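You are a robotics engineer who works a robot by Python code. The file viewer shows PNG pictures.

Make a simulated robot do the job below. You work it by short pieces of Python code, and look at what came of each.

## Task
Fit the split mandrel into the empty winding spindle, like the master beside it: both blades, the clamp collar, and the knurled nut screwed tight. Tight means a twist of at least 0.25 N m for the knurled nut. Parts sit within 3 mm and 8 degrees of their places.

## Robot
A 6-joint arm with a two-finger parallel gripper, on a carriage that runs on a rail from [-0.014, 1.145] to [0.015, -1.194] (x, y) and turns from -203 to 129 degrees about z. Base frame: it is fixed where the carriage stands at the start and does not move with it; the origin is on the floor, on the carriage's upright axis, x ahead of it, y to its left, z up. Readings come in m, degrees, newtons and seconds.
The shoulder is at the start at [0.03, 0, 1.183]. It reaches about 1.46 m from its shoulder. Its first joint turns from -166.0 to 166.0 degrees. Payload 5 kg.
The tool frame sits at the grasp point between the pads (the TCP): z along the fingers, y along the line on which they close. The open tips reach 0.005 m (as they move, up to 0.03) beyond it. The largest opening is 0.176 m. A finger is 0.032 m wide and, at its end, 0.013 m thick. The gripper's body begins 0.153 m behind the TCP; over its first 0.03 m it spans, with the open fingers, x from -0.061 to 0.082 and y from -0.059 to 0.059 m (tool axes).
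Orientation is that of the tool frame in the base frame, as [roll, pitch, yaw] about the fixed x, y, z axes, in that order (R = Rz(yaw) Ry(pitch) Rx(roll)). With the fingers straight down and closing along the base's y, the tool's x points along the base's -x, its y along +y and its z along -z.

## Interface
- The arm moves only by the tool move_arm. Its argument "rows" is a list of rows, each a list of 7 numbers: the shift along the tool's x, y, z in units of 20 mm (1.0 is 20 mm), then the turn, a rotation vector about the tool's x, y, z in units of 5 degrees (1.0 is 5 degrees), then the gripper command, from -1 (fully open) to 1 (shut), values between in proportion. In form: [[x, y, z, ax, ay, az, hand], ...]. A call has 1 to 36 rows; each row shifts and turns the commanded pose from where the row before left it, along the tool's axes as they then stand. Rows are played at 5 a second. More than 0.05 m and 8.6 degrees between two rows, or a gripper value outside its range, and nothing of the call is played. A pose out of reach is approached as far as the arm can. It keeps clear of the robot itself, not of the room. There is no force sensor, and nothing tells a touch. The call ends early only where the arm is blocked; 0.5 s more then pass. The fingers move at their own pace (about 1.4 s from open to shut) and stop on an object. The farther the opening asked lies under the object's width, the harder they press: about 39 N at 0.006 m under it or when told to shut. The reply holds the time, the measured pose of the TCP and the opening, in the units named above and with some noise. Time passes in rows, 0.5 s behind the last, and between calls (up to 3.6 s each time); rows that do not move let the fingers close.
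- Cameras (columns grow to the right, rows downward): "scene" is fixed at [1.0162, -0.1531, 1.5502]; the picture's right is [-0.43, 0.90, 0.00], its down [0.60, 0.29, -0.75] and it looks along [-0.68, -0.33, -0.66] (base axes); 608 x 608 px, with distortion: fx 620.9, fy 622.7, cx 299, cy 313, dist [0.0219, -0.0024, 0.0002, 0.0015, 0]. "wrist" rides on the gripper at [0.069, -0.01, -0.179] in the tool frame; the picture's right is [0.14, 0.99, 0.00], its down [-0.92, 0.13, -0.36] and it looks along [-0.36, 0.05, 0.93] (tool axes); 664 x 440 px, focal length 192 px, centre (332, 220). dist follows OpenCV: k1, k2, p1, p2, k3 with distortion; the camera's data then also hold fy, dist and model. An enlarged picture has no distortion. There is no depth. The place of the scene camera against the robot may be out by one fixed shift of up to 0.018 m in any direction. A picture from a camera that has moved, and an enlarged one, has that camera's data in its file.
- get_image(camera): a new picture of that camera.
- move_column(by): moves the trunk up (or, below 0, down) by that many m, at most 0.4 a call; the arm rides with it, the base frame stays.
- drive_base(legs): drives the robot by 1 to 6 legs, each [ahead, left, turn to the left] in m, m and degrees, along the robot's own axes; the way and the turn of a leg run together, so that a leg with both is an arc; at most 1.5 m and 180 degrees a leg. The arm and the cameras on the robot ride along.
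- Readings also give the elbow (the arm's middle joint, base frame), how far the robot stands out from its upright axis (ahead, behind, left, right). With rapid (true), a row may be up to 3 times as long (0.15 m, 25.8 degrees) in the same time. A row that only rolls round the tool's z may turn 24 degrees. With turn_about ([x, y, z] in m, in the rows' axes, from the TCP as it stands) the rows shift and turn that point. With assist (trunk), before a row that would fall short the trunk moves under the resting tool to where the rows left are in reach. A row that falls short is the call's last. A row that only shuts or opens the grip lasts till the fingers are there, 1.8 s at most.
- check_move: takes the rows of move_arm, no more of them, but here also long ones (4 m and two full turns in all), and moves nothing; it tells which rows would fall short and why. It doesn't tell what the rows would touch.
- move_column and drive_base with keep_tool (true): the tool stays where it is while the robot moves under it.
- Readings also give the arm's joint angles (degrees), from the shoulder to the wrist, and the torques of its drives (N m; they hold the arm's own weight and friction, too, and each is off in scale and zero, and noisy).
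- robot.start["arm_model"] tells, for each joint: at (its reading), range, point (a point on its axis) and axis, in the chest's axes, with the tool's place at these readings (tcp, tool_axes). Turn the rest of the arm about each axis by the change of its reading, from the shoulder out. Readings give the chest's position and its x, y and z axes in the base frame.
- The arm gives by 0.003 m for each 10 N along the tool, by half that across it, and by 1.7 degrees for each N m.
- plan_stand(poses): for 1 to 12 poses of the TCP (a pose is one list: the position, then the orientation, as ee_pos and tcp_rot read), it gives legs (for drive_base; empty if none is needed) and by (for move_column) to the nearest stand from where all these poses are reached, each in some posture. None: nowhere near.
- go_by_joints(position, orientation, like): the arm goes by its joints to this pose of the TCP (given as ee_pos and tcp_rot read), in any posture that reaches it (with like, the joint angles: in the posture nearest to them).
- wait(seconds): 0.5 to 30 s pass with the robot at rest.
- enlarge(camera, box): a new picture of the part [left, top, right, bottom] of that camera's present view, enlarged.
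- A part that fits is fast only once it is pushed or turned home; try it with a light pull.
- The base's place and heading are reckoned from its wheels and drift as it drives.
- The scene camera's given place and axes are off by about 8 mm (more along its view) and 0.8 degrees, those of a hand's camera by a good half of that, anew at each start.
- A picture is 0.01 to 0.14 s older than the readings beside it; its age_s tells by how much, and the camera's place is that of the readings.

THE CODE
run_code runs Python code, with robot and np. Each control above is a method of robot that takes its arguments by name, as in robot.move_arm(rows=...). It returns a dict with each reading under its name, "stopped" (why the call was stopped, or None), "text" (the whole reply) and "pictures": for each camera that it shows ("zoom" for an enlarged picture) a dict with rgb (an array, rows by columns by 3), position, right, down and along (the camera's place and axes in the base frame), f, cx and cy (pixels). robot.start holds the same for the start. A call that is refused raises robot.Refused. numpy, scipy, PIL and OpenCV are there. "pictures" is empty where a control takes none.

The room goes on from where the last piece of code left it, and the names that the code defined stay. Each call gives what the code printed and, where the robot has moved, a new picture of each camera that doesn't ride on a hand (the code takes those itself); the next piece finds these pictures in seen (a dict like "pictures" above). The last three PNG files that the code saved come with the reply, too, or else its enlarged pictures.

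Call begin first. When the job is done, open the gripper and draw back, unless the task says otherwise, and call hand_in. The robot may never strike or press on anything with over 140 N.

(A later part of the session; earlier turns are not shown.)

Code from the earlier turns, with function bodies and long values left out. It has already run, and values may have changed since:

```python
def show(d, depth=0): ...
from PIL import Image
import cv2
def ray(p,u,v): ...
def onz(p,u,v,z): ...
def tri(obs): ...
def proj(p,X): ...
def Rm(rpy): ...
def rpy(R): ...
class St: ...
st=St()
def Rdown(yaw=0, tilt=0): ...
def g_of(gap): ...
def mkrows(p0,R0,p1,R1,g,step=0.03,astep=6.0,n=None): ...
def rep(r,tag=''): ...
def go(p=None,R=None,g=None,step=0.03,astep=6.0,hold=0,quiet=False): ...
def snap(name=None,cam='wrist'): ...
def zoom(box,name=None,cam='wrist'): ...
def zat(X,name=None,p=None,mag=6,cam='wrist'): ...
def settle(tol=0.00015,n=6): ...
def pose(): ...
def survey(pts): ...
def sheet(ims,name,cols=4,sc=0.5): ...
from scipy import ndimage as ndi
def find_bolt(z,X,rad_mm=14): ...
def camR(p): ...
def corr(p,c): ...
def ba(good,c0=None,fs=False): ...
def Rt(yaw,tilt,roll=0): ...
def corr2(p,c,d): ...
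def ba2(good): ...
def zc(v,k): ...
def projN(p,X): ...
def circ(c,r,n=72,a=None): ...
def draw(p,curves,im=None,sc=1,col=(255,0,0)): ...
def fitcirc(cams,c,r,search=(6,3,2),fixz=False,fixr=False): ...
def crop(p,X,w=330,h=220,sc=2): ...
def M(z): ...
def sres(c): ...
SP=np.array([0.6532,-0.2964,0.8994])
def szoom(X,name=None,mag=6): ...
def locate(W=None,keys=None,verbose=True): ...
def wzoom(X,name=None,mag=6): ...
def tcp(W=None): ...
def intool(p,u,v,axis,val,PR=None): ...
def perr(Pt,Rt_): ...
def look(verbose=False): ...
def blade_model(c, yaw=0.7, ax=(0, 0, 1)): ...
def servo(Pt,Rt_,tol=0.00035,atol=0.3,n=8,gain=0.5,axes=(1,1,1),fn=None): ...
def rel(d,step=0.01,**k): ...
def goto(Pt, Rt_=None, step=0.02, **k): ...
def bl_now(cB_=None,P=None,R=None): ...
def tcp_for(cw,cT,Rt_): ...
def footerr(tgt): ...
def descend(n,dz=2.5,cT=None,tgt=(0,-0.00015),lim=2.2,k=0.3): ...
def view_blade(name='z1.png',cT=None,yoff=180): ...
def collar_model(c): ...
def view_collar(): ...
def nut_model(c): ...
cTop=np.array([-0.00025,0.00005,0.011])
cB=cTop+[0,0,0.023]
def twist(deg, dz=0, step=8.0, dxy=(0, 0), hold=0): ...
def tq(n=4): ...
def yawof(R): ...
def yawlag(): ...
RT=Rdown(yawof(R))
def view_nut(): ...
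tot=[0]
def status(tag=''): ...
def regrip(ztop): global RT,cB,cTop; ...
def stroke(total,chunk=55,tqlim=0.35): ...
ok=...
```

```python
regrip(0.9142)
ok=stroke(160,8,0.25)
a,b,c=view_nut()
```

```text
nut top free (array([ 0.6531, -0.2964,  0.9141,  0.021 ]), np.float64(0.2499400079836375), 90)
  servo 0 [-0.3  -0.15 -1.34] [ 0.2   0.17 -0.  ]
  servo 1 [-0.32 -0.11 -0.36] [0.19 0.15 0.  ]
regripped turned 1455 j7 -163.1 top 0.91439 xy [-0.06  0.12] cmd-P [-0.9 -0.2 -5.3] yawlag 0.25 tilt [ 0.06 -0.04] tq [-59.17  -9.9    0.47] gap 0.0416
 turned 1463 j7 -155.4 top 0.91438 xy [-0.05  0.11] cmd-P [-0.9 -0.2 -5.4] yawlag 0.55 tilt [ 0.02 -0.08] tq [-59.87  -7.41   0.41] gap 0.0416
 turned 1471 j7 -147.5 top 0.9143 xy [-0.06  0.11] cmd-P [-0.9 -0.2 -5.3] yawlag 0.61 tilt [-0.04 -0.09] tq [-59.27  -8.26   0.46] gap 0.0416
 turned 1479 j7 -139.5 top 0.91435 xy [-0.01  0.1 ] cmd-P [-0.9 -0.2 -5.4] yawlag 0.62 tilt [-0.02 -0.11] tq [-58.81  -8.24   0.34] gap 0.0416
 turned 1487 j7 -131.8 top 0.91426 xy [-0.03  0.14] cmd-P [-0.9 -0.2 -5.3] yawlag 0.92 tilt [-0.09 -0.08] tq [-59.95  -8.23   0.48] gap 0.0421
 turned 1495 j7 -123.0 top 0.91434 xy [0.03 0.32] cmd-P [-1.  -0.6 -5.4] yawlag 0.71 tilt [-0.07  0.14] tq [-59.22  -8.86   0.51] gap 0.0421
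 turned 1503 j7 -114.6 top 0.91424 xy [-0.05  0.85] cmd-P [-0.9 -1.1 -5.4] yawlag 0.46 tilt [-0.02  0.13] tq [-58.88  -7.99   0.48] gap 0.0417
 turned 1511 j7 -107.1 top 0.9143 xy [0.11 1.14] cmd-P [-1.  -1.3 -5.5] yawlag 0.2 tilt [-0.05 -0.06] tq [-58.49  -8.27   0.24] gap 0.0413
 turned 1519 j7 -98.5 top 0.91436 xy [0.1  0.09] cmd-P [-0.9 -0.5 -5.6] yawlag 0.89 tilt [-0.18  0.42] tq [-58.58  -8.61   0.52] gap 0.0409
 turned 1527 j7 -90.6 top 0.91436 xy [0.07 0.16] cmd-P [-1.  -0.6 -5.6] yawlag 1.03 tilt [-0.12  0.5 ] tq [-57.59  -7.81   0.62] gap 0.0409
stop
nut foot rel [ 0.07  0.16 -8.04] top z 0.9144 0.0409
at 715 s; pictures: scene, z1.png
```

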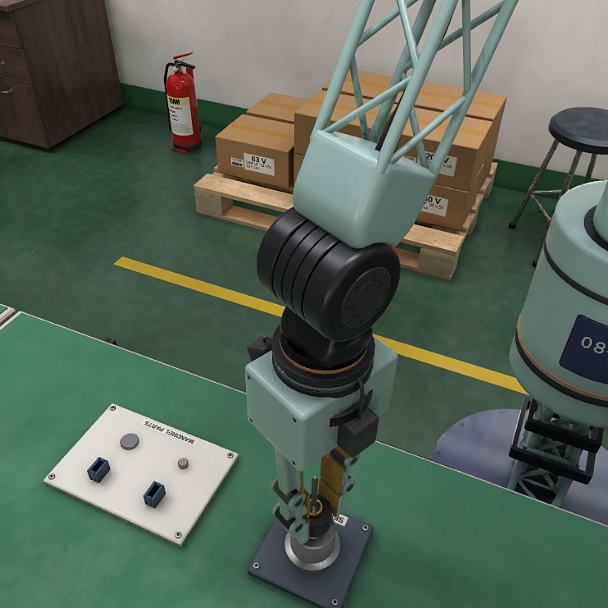

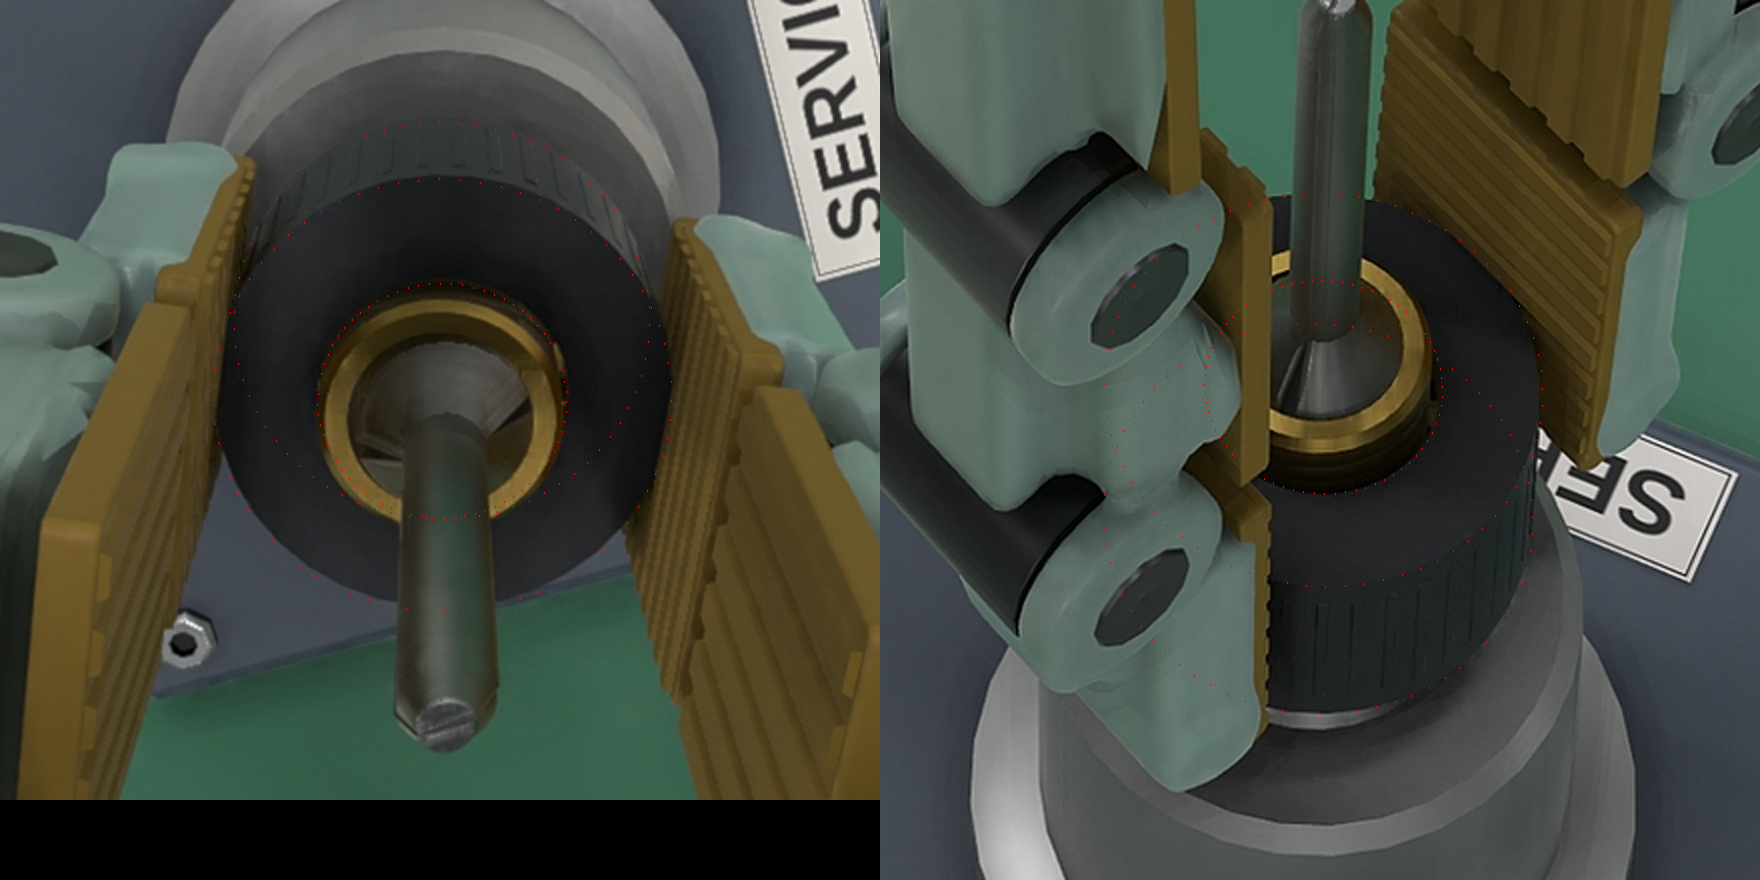

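```python
def unwrap_side(p,c,z0=0.002,z1=0.012,n=720):
    a=np.radians(np.arange(n)*360/n); zs=np.linspace(z0,z1,12); g=p['rgb'].astype(float).mean(2); out=[]
    for z in zs:
        uv=projN(p,circ(c-[0,0,z],0.021,a=a)); out.append(ndi.map_coordinates(g,[uv[:,1],uv[:,0]],order=1))
    return np.array(out)
NT=np.array([SP[0],SP[1],0.9142])
def knurl():
    return szoom(NT-[0,0,0.01])
t=[robot.wait(seconds=0.5)['joint torques'][6] for i in range(16)]; print('rest',np.round(np.mean(t),3),np.round(np.std(t),3),t)
go(g=1.0,hold=3)
K=[knurl()]
for i in range(4):
    r=twist(4,step=2); tot[0]+=4
    t=[r['joint torques'][6]]+[robot.wait(seconds=0.5)['joint torques'][6] for k in range(9)]
    look(); K.append(knurl())
    print(tot[0],'tq',np.round(np.mean(t),2),t,'lag',round(yawlag(),2),'gap',st.last['finger_gap'])
U=[unwrap_side(k,NT,0.003,0.02) for k in K]
im=np.vstack([np.repeat(np.roll(u,200,1)[:,100:420],5,0) for u in U]); im=np.clip((im-10)*5,0,255).astype(np.uint8)
Image.fromarray(cv2.resize(im,None,fx=4,fy=2,interpolation=cv2.INTER_CUBIC)).save('z1.png')
```

```text
rest 0.472 0.177 [0.71, 0.74, 0.05, 0.54, 0.52, 0.57, 0.31, 0.64, 0.61, 0.4, 0.26, 0.55, 0.5, 0.45, 0.44, 0.26]
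 t 724.1 pos [0.6546, -0.2963, 0.9264] rot [-179.7, -0.4, -114.2] gap 0.0409 err [2.4 0.2 6.3] stopped None
1531 tq 0.64 [0.78, 0.92, 0.69, 0.71, 0.62, 0.61, 0.55, 0.5, 0.46, 0.57] lag 0.71 gap 0.0409
1535 tq 0.69 [0.71, 0.99, 0.71, 0.6, 0.68, 0.54, 0.98, 0.45, 0.72, 0.51] lag 0.59 gap 0.0409
1539 tq 0.59 [0.77, 0.94, 0.5, 0.7, 0.44, 0.55, 0.53, 0.63, 0.51, 0.36] lag 0.59 gap 0.0409
1543 tq 0.65 [0.71, 0.92, 0.64, 0.57, 0.58, 0.6, 0.64, 0.74, 0.34, 0.74] lag 0.63 gap 0.0409
at 749 s; pictures: scene, z1.png
```

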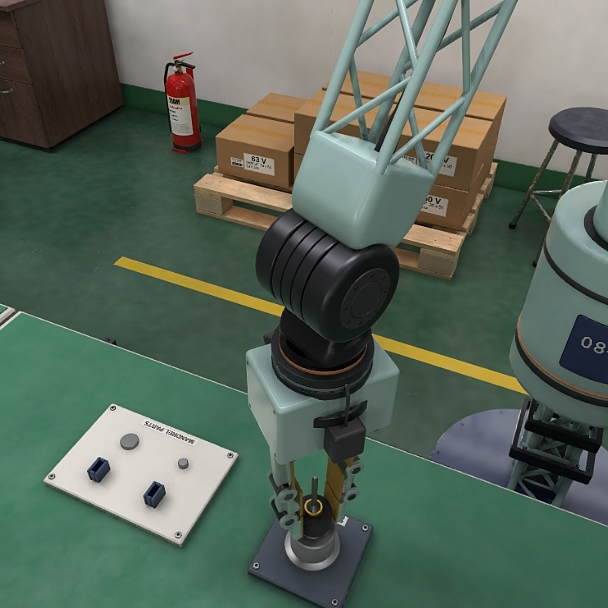

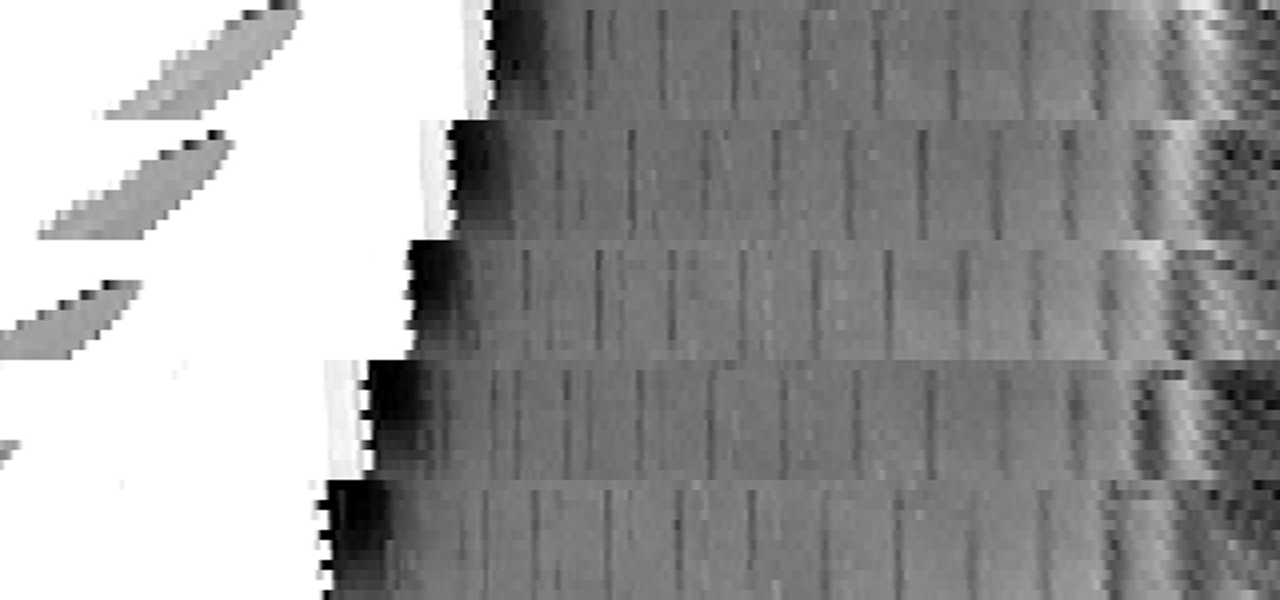

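```python
def kshift(k0,k1):
    def prof(k):
        u=unwrap_side(k,NT,0.004,0.018,1440).mean(0); u=np.roll(u,400)[440:720]; return ndi.gaussian_filter1d(u,1)-ndi.gaussian_filter1d(u,6)
    a,b=prof(k0),prof(k1); cs=[np.dot(a[40:-10],np.roll(b,s)[40:-10]) for s in range(-6,27)]
    return (np.argmax(cs)-6)/4
print([kshift(K[i],K[i+1]) for i in range(4)])
for i in range(6):
    r=twist(4,step=2); tot[0]+=4
    t=[r['joint torques'][6]]+[robot.wait(seconds=0.5)['joint torques'][6] for k in range(9)]
    P,R=look(); K.append(knurl()); ks=kshift(K[-2],K[-1])
    print(tot[0],'tq',np.round(np.mean(t[2:]),2),t,'lag',round(yawlag(),2),'gap',st.last['finger_gap'],'nut turned',ks,'top',round((P+R@cTop)[2],5))
    if np.mean(t[2:])>0.85 or ks<1.5: break
U=[unwrap_side(k,NT,0.003,0.02) for k in K[4:]]
im=np.vstack([np.repeat(np.roll(u,200,1)[:,100:420],5,0) for u in U]); im=np.clip((im-10)*5,0,255).astype(np.uint8)
Image.fromarray(cv2.resize(im,None,fx=4,fy=2,interpolation=cv2.INTER_CUBIC)).save('z1.png')
```

```text
[np.float64(3.75), np.float64(4.25), np.float64(4.0), np.float64(4.0)]
1547 tq 0.64 [0.92, 1.17, 0.84, 0.67, 0.69, 0.77, 0.64, 0.81, 0.26, 0.42] lag 0.68 gap 0.0409 nut turned 4.0 top 0.91438
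1551 tq 0.49 [0.98, 0.99, 0.59, 0.68, 0.76, 0.36, 0.34, 0.42, 0.69, 0.1] lag 0.82 gap 0.0409 nut turned 3.75 top 0.91435
1555 tq 0.53 [1.27, 0.83, 0.96, 0.43, 0.78, 0.42, 0.27, 0.41, 0.51, 0.48] lag 0.57 gap 0.0409 nut turned 3.25 top 0.91433
1559 tq 0.71 [0.87, 0.93, 0.94, 0.6, 1.04, 0.58, 0.62, 0.53, 0.56, 0.82] lag 0.54 gap 0.0409 nut turned 1.5 top 0.91427
1563 tq 0.59 [0.93, 0.98, 0.67, 0.38, 0.77, 0.69, 0.48, 0.56, 0.74, 0.46] lag 0.51 gap 0.0418 nut turned 1.25 top 0.91434
at 780 s; pictures: scene, z1.png
```

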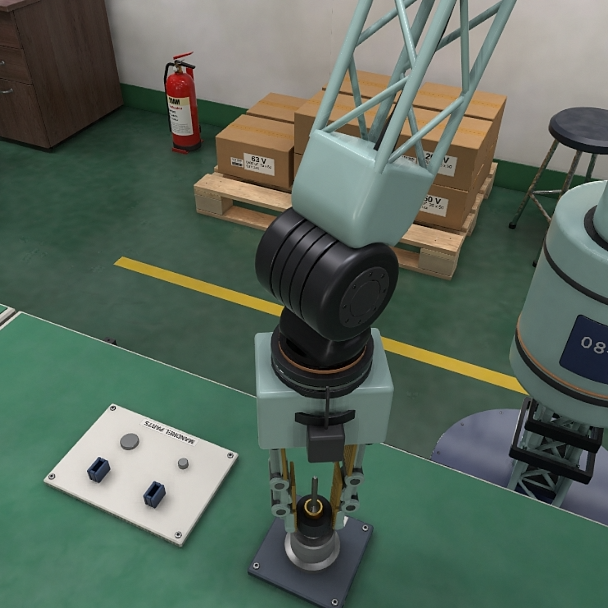

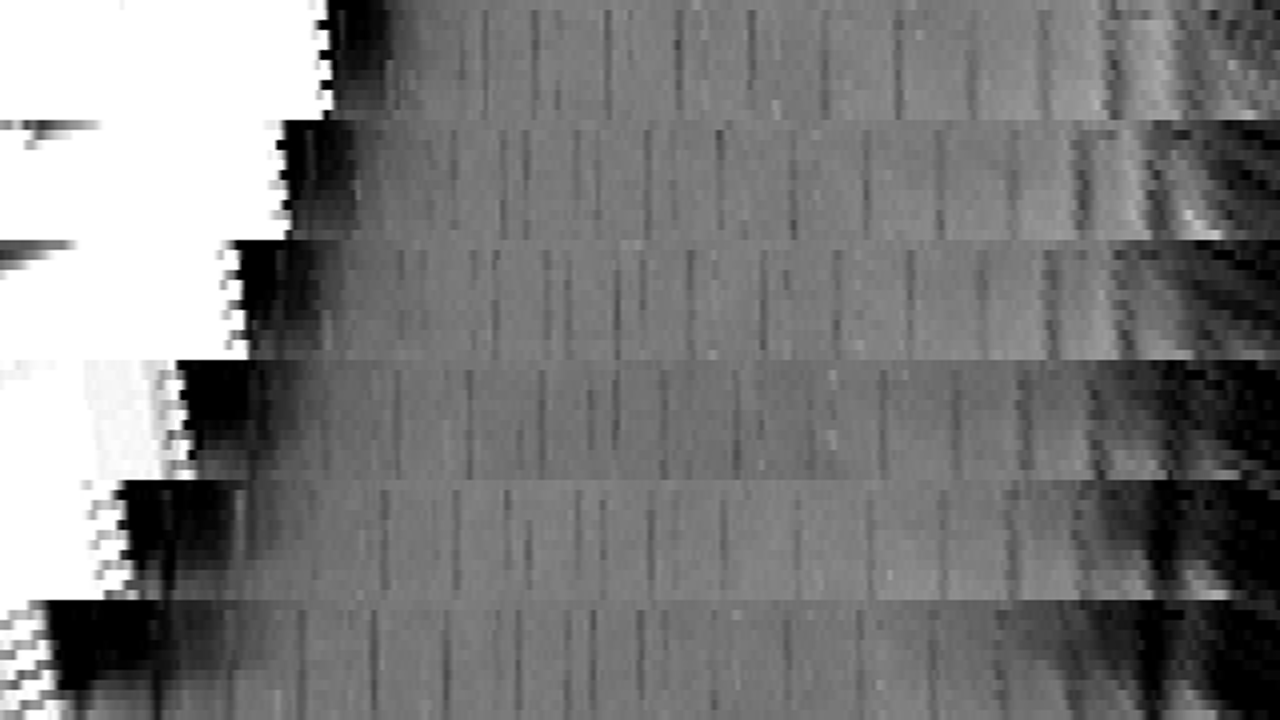

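```python
go(g=g_of(0.046),hold=2,quiet=True); go(g=g_of(0.060),hold=2,quiet=True); settle(); Kf=knurl(); print('back-turn on release',kshift(K[-1],Kf))
twist(-40); twist(8,step=2); settle()
T=[]
for i in range(8):
    r=twist(4,step=2)
    t=[r['joint torques'][6]]+[robot.wait(seconds=0.5)['joint torques'][6] for k in range(9)]
    T.append(t)
T=np.array(T); print('free',np.round(T.mean(0),2))
L=np.array([[0.92, 1.17, 0.84, 0.67, 0.69, 0.77, 0.64, 0.81, 0.26, 0.42],[0.98, 0.99, 0.59, 0.68, 0.76, 0.36, 0.34, 0.42, 0.69, 0.1],[1.27, 0.83, 0.96, 0.43, 0.78, 0.42, 0.27, 0.41, 0.51, 0.48],[0.87, 0.93, 0.94, 0.6, 1.04, 0.58, 0.62, 0.53, 0.56, 0.82],[0.93, 0.98, 0.67, 0.38, 0.77, 0.69, 0.48, 0.56, 0.74, 0.46]])
print('loaded',np.round(L.mean(0),2)); print('net',np.round(L.mean(0)-T.mean(0),2))
P,R=look(); print(fitcirc([wzoom(NT),szoom(NT)],NT,0.021,fixr=True,search=(4,2)), kshift(Kf,knurl()))
```

```text
back-turn on release 0.0
free [0.28 0.2  0.4  0.26 0.32 0.3  0.3  0.33 0.4  0.26]
loaded [0.99 0.98 0.8  0.55 0.81 0.56 0.47 0.55 0.55 0.46]
net [0.71 0.78 0.4  0.3  0.48 0.26 0.17 0.22 0.15 0.19]
(array([ 0.6533, -0.2964,  0.9141,  0.021 ]), np.float64(0.24584421915847002), 113) 0.0
at 831 s; pictures: scene, 3897_zoom.png, 3898_zoom.png, 3899_zoom.png
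```

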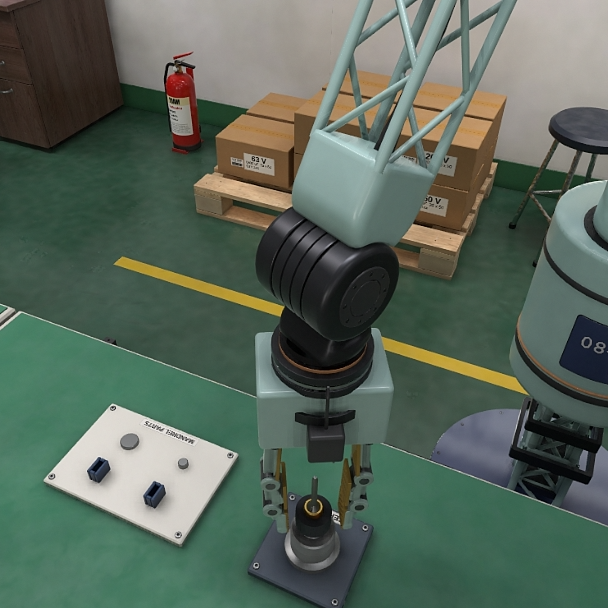

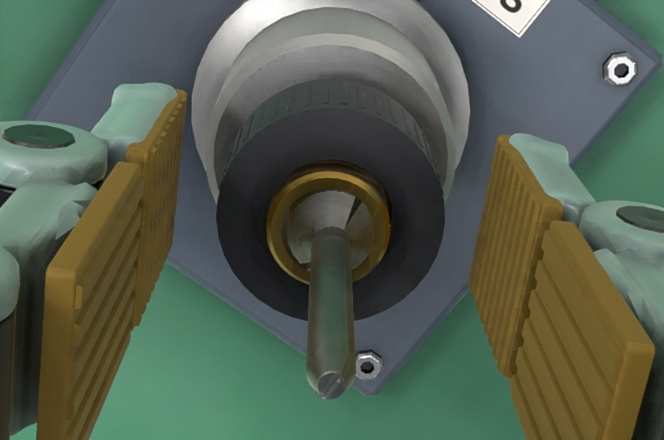

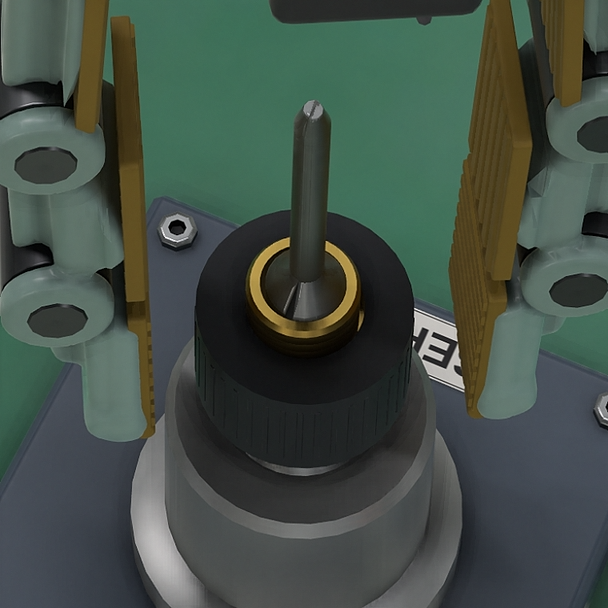

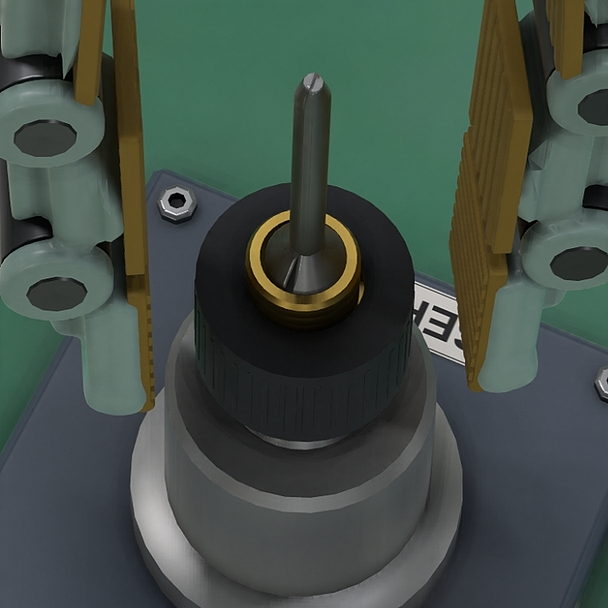

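```python
rel([0,0,125],step=0.015); go(g=-1.0,hold=2)
go([0.66,-0.19,1.07],Rdown(0),astep=7); P,R=look(True)
a1=wzoom(SP+[0,0,0.035]); m1=wzoom(M(0.935)); s1=szoom(SP+[0,0,0.035])
go([0.78,-0.19,1.07],Rdown(0)); P,R=look(True)
a2=wzoom(SP+[0,0,0.035]); m2=wzoom(M(0.935))
def S(z): return [SP[0],SP[1],z]
for nm,cs,F in [('service',[a1,a2,s1],S),('master',[m1,m2],M)]:
    print(nm,'nut',fitcirc(cs,F(0.9142),0.021,search=(3,2))[0],'collar',fitcirc(cs,F(0.9214),0.0103,search=(3,2))[0])
sheet([draw(p,[circ(F(0.9788),0.002,16)]) for p,F in [(a1,S),(m1,M),(a2,S),(m2,M)]],'z1.png',cols=2,sc=1)
Image.fromarray(draw(s1,[circ(S(0.9788),0.002,16)])).save('z2.png')
go([0.50,-0.45,1.15],Rdown(0)); settle(); snap('w.png'); print(st.last['text'])
```

```text
t 832.9 pos [0.6532, -0.2956, 1.05] rot [-179.6, -0.1, -150.3] gap 0.0596 err [1.  0.9 4.9] stopped None
 t 834.6 pos [0.6529, -0.2958, 1.0502] rot [-179.7, -0.1, -150.3] gap 0.1758 err [0.7 0.7 5.1] stopped None
 t 836.2 pos [0.6606, -0.1901, 1.0738] rot [-179.5, -0.4, -179.8] gap 0.1758 err [ 0.6 -0.1  3.8] stopped None
locate ['s0', 's1', 's2', 's3', 'p0', 'p1', 'p2', 'm0', 'm1', 'm2'] [0.08 0.07 0.11 0.13 0.16 0.17 0.07 0.14 0.12 0.05] [-0.3162  1.0394  1.2143] [ 0.1042 -0.043   0.1553]
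 t 838.5 pos [0.7828, -0.1899, 1.0744] rot [-179.5, -1.0, -179.7] gap 0.1758 err [2.8 0.1 4.4] stopped None
locate ['s0', 's1', 's2', 's3', 'p0', 'p1', 'p2', 'm0', 'm1', 'm2'] [0.21 0.08 0.23 0.05 0.01 0.19 0.1  0.22 0.13 0.14] [ 0.3058  0.0244 -0.7943] [-0.0336 -0.0013  0.0394]
service nut [ 0.6532 -0.2964  0.914   0.021 ] collar [ 0.6533 -0.2969  0.9214  0.0103]
master nut [ 0.7507 -0.0745  0.9145  0.021 ] collar [ 0.7508 -0.0745  0.9217  0.0103]
 t 842.7 pos [0.5043, -0.4512, 1.1578] rot [-180.0, 0.1, -179.6] gap 0.1758 err [ 4.3 -1.2  7.8] stopped None
time_s: 843.7
ee_pos: [0.5048, -0.4509, 1.1576]
tcp_rot: [-179.7, -0.4, -179.7]
finger_gap: 0.1758
joint angles: [43.3, 21.1, 0.0, 111.0, -0.7, 47.8, -43.1]
joint torques: [2.14, -47.45, -1.31, -13.73, 0.01, -0.14, 0.3]
elbow: [0.2313, -0.1886, 1.7701]
trunk travel left (down, up): [-0.15, 0.2]
robot x, y, heading: [0.0011, -0.0026, 0.1]
stands out: [0.579, 0.247, 1.377, 1.426]
chest position: [0.0001, -0.0012, 1.1831]
chest axes: [[1.0, 0.0, 0.0], [0.0, 1.0, 0.0], [0.0, 0.0, 1.0]]
at 844 s; pictures: scene, z1.png, z2.png, w.png
```

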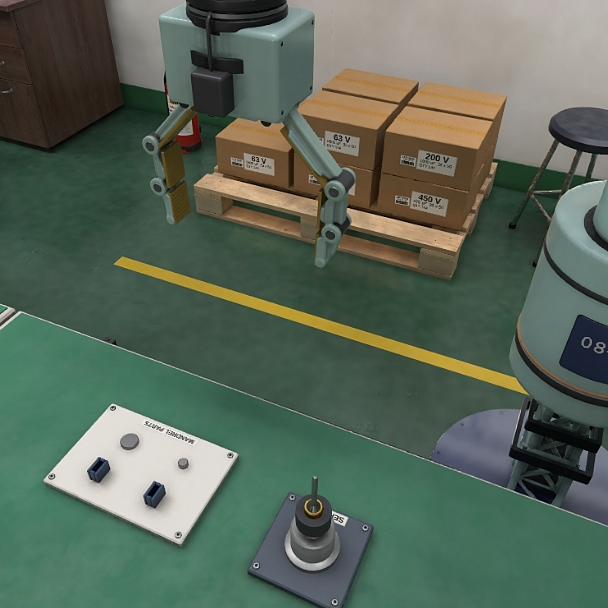

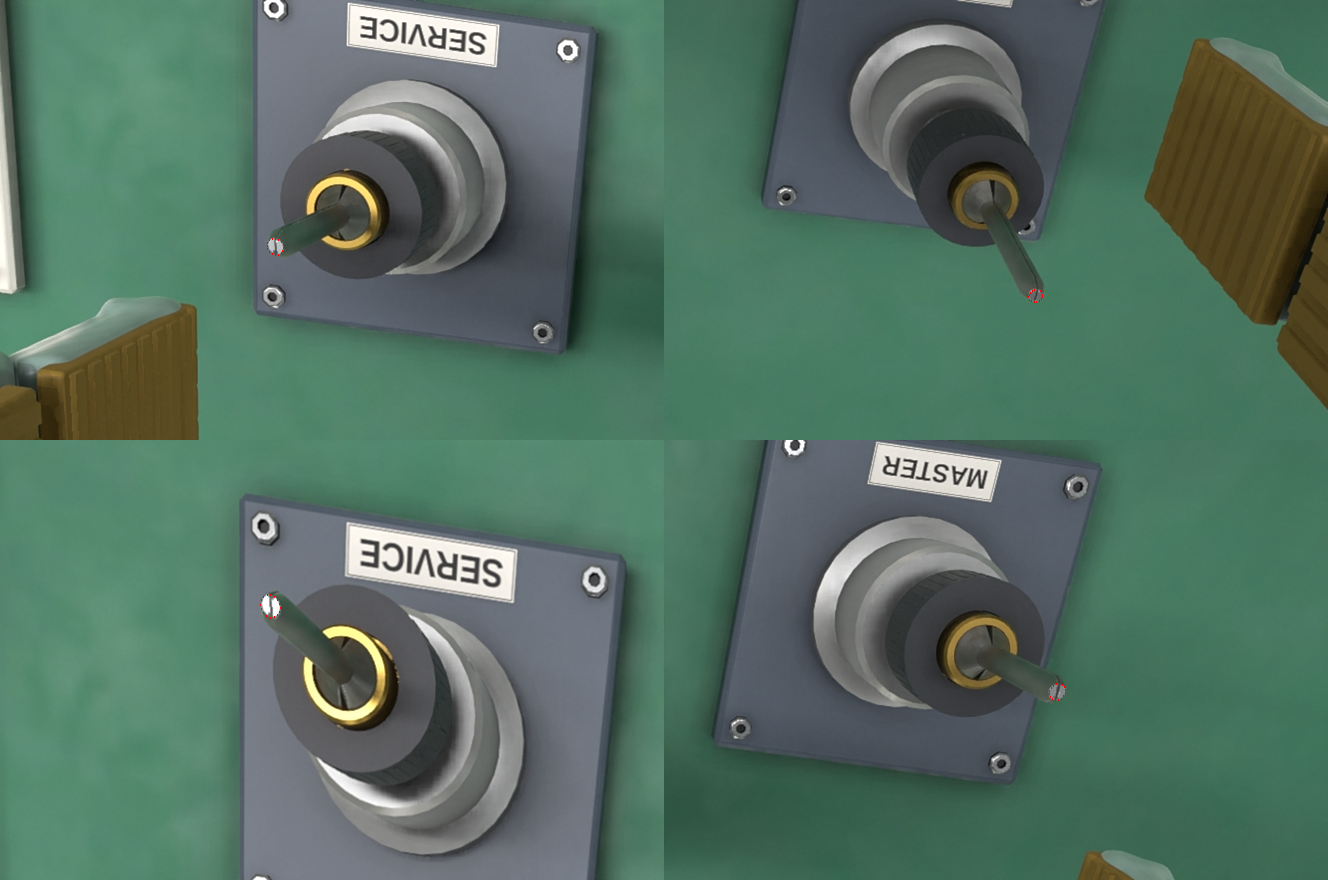

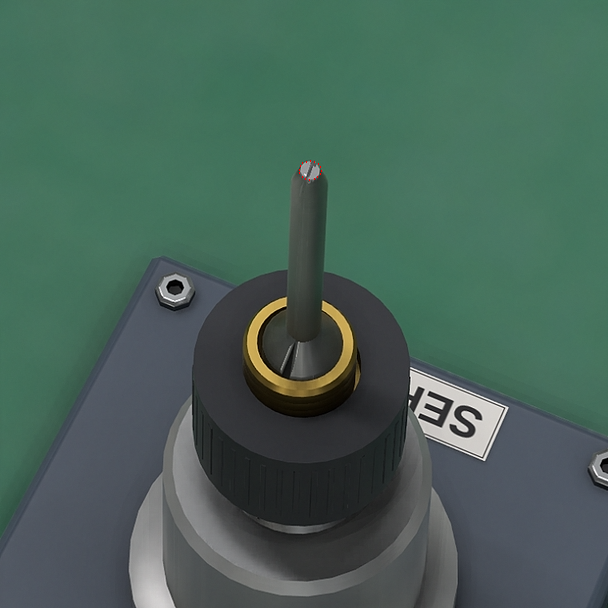

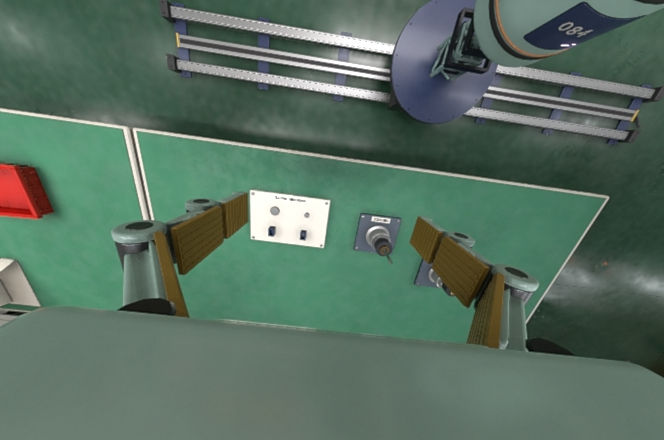

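Request:
hand_in()

```text
Handed in.
```

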